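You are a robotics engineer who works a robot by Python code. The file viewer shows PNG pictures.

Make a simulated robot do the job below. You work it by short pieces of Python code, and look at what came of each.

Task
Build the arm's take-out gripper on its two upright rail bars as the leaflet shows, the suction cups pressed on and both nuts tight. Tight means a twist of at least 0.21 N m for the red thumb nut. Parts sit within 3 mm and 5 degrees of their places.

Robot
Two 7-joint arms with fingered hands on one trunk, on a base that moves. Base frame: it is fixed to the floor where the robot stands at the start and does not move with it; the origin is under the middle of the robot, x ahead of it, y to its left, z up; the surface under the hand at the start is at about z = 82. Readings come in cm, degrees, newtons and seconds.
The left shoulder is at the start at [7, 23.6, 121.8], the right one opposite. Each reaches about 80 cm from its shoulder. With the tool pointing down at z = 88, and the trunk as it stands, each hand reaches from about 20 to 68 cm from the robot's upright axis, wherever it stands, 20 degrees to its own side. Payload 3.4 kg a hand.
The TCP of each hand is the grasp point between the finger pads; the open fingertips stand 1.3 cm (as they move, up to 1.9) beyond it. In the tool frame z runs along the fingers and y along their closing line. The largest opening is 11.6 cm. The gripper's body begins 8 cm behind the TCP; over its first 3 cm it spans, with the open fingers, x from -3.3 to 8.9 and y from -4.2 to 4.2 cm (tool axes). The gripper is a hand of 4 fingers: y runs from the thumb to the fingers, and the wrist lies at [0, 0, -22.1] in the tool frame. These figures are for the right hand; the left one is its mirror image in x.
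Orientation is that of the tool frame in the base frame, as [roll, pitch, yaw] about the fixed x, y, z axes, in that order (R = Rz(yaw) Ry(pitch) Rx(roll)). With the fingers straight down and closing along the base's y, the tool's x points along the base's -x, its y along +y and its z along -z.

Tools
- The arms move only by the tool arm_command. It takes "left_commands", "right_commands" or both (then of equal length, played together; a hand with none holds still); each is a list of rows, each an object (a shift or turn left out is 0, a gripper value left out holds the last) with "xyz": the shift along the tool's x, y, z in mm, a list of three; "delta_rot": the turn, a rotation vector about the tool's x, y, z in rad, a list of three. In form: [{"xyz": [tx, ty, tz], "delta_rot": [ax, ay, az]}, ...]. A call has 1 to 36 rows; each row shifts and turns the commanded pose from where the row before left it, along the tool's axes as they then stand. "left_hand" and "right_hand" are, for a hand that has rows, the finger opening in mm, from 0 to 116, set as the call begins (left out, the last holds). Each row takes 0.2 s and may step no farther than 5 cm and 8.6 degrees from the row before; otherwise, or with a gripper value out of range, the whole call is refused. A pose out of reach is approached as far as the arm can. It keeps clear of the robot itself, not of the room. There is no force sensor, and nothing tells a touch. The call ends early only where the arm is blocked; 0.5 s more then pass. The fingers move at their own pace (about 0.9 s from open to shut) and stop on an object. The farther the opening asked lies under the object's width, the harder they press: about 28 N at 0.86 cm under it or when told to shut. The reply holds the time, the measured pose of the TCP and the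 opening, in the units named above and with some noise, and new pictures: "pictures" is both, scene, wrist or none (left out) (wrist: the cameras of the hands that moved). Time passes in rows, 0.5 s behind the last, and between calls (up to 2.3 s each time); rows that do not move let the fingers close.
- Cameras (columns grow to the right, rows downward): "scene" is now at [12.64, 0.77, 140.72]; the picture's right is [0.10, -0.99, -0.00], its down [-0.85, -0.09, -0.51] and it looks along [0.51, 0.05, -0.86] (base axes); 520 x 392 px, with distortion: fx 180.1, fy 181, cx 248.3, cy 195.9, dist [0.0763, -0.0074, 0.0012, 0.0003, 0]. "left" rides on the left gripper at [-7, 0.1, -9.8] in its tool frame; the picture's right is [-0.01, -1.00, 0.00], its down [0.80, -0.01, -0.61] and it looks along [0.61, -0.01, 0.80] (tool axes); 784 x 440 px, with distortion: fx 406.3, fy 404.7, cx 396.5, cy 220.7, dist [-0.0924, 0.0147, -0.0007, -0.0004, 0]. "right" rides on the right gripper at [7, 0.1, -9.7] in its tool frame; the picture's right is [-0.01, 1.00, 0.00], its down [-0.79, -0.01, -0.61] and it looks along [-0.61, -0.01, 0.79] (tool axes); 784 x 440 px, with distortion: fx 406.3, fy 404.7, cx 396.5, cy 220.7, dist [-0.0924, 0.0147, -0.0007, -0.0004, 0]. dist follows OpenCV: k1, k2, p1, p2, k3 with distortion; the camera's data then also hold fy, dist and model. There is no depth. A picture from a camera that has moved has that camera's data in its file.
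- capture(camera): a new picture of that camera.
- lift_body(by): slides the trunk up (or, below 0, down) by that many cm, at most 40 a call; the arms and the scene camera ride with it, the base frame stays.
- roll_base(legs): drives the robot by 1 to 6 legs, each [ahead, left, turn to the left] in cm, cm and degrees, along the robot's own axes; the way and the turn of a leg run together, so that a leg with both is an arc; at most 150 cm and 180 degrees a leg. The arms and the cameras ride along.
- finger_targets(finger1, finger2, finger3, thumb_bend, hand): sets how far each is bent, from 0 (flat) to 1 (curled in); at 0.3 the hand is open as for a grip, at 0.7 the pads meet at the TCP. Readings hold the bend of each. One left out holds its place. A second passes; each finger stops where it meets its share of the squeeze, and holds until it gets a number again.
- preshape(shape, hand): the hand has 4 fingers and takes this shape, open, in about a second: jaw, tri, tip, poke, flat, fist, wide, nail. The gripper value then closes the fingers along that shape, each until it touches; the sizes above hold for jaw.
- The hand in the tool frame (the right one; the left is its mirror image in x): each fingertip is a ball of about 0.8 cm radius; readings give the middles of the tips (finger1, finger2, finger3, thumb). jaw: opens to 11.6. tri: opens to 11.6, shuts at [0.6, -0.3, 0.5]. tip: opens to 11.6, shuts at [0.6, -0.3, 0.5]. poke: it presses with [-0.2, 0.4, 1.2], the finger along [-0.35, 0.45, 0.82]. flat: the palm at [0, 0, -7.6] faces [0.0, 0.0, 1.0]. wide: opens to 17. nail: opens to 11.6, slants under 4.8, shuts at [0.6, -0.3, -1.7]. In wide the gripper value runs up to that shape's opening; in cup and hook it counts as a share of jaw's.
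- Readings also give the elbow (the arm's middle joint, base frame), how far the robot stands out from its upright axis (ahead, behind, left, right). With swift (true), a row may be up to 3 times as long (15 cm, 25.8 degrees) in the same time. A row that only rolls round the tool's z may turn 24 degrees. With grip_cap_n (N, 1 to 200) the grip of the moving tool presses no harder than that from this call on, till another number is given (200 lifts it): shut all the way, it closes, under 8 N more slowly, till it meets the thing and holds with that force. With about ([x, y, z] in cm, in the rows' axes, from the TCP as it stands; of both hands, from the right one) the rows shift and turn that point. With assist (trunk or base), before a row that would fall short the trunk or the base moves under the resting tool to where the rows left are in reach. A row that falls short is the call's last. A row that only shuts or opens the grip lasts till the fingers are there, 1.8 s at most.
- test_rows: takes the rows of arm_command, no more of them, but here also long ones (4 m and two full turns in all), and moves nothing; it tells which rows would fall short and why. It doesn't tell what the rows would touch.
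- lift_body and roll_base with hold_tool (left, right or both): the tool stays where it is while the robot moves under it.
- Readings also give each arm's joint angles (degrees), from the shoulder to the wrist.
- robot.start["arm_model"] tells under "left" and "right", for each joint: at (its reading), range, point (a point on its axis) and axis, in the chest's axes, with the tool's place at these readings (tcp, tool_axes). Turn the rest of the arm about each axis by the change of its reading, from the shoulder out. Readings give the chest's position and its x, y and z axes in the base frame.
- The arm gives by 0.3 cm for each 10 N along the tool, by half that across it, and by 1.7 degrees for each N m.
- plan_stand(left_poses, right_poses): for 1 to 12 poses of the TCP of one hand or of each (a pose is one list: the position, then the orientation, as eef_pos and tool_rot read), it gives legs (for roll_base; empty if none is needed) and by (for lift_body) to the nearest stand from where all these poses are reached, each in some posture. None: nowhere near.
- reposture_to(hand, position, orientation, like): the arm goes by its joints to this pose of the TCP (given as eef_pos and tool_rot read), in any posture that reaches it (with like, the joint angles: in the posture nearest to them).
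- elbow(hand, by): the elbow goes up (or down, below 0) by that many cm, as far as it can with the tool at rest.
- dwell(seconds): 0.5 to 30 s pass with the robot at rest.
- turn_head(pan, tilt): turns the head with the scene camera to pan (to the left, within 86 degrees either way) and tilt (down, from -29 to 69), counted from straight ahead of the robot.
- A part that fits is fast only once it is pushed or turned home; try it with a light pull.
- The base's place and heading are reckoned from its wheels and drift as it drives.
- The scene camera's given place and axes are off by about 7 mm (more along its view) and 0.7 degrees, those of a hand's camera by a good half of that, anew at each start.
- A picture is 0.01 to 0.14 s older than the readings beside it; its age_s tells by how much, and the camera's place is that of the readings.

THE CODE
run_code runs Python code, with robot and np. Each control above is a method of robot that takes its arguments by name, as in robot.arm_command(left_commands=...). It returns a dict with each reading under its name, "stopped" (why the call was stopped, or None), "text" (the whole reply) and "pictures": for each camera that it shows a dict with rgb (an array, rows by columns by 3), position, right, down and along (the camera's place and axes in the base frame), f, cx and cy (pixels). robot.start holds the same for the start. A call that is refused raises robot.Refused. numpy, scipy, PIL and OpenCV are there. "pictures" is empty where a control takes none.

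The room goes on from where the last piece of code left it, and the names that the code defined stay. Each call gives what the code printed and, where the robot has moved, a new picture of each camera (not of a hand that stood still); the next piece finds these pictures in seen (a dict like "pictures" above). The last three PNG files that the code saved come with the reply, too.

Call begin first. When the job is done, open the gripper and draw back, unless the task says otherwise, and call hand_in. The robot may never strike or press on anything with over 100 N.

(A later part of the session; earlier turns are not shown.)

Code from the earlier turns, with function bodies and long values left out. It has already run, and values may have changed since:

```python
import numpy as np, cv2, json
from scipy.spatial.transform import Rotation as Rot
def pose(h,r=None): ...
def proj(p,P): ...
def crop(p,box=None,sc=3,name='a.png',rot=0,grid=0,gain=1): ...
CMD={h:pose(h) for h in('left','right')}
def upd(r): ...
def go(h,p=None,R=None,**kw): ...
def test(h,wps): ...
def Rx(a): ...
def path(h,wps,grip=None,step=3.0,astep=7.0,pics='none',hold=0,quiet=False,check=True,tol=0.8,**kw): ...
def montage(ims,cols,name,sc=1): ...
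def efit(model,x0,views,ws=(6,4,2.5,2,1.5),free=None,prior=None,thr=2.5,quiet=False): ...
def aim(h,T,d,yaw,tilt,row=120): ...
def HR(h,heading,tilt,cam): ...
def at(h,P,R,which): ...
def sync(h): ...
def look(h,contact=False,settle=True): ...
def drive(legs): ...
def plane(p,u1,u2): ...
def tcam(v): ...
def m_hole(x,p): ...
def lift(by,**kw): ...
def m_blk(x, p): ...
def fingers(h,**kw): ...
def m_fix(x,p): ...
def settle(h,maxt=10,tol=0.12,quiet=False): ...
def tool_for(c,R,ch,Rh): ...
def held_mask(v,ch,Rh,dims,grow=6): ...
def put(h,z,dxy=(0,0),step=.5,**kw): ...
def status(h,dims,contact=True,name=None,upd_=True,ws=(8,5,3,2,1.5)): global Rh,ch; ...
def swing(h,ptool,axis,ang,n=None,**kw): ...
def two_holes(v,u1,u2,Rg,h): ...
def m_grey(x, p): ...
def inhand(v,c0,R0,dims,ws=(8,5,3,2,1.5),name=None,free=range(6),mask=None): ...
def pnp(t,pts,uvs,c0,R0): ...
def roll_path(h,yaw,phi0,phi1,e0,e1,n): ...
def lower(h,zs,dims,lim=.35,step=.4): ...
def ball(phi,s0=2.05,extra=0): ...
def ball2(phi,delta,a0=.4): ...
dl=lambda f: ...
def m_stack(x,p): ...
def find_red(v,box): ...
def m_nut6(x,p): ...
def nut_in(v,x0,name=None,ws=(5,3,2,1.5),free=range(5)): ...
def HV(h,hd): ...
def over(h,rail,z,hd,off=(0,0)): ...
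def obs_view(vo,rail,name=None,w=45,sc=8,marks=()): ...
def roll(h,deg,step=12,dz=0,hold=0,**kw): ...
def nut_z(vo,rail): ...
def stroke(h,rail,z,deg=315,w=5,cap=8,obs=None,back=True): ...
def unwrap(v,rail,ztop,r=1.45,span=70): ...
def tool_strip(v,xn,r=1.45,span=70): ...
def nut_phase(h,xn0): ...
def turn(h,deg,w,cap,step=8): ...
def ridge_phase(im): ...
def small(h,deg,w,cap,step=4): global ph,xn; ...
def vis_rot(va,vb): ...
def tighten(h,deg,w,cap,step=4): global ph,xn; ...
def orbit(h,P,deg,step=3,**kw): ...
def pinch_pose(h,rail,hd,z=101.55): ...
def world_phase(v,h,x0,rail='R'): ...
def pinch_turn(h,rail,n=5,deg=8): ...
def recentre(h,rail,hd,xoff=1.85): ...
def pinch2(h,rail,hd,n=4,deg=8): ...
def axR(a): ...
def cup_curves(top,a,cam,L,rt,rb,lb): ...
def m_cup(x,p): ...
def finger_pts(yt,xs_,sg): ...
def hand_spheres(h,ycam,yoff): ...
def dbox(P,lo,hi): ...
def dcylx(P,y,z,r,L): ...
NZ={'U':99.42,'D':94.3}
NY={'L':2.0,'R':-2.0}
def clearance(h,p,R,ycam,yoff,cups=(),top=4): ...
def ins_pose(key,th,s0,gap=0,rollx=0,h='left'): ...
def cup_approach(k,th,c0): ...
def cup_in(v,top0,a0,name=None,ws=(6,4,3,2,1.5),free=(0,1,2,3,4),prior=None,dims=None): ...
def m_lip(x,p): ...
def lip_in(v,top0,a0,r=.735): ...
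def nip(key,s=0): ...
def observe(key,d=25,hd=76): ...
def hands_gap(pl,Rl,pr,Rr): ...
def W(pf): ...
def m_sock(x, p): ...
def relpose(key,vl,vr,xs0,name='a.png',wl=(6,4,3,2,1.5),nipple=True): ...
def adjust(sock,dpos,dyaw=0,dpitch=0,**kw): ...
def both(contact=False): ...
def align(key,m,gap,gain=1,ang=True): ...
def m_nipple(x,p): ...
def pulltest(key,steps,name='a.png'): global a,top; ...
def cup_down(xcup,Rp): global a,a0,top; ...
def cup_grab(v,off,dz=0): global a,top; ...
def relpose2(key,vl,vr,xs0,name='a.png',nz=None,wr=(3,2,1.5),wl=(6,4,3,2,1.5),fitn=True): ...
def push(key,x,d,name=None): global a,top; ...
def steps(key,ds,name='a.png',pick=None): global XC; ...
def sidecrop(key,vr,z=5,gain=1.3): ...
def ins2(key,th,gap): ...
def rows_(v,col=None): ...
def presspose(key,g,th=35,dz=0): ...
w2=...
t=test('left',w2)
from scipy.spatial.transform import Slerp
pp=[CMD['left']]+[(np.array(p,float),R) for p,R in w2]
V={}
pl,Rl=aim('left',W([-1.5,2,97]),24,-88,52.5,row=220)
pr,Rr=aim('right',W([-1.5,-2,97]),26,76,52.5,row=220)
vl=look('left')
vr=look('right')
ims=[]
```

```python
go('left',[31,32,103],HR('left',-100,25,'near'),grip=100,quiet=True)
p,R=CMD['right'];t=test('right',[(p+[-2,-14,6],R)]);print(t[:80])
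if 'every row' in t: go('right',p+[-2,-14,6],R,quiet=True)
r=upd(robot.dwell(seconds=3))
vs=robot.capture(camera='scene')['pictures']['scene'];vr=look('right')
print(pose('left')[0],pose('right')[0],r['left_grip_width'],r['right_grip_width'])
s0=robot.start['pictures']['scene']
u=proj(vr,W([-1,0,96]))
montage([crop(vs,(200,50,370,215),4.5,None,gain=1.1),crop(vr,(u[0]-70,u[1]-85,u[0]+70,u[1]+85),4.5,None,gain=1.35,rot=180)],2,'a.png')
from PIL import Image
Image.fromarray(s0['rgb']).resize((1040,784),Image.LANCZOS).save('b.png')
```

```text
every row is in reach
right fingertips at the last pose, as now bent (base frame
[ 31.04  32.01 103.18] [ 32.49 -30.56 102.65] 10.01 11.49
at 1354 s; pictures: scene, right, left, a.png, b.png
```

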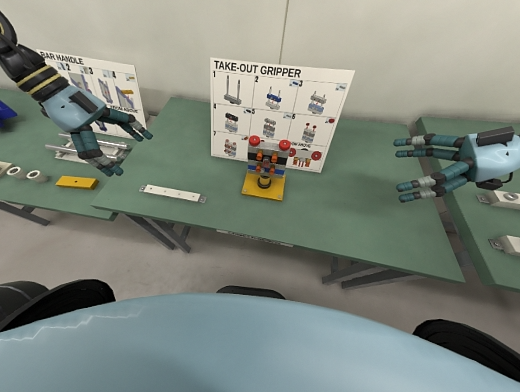

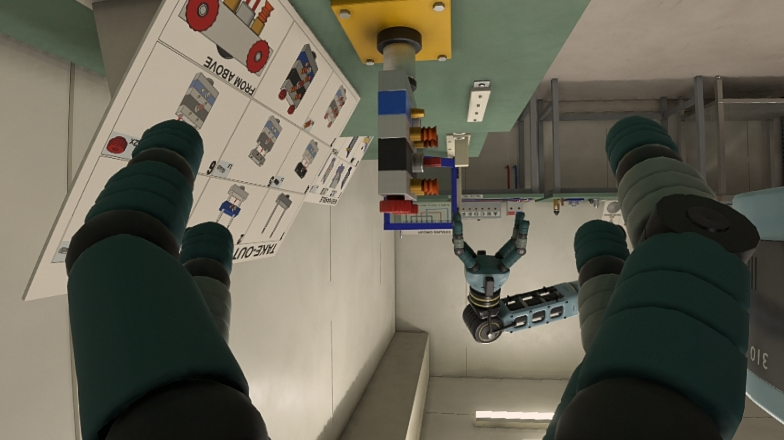

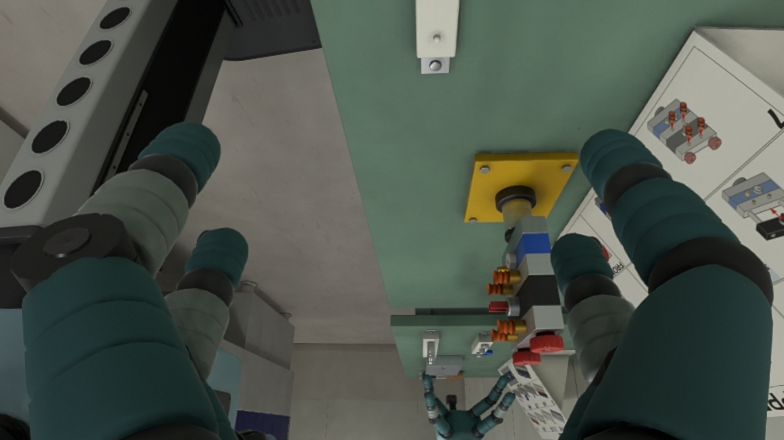

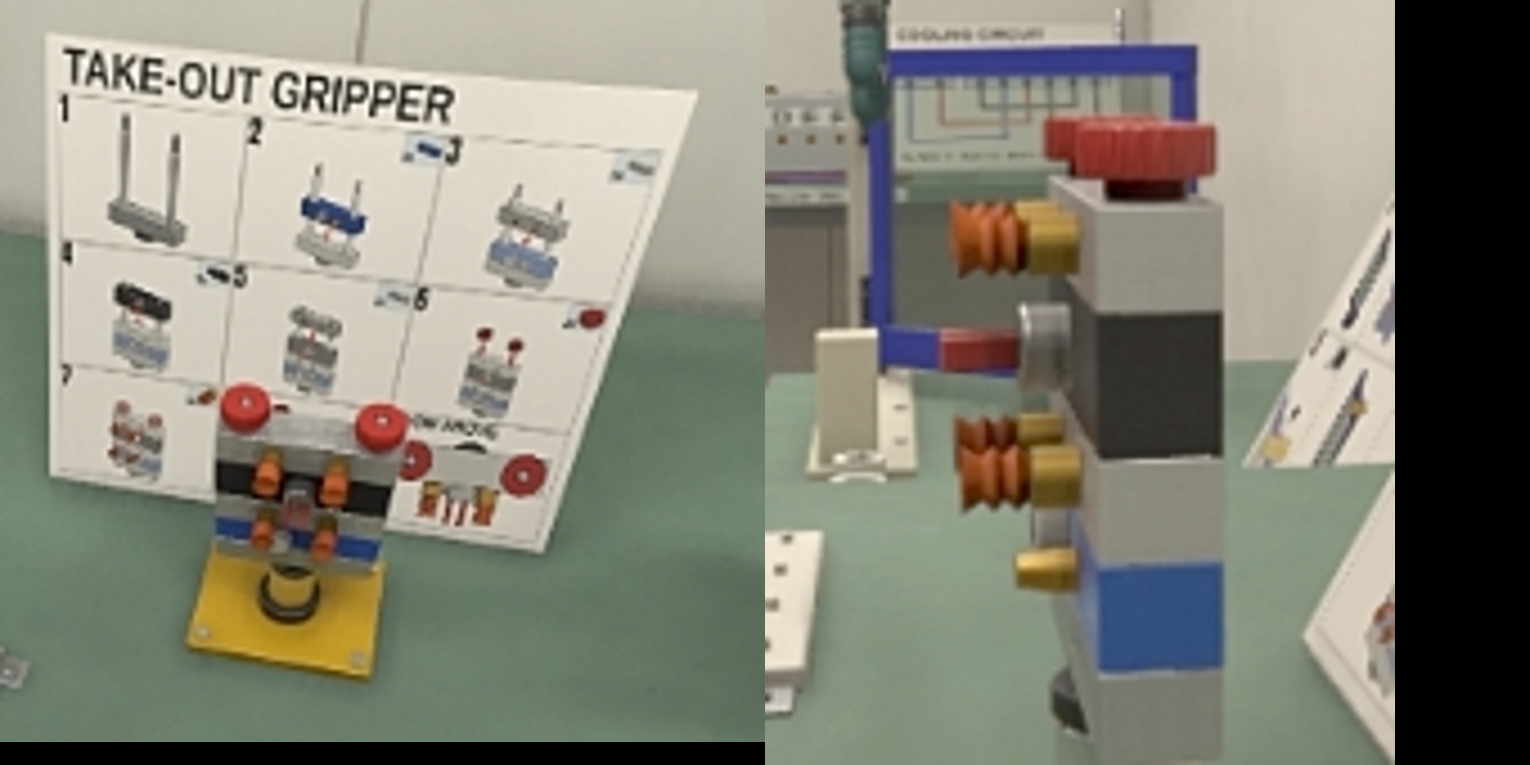

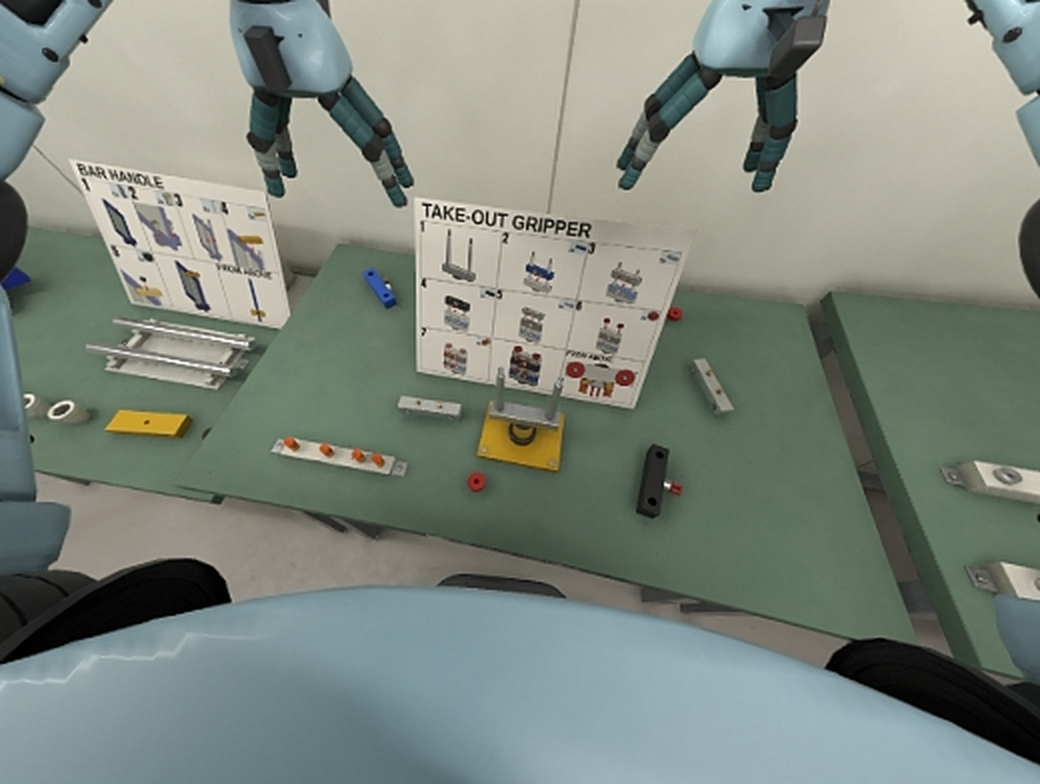

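Request:
hand_in()

```text
Handed in.
```

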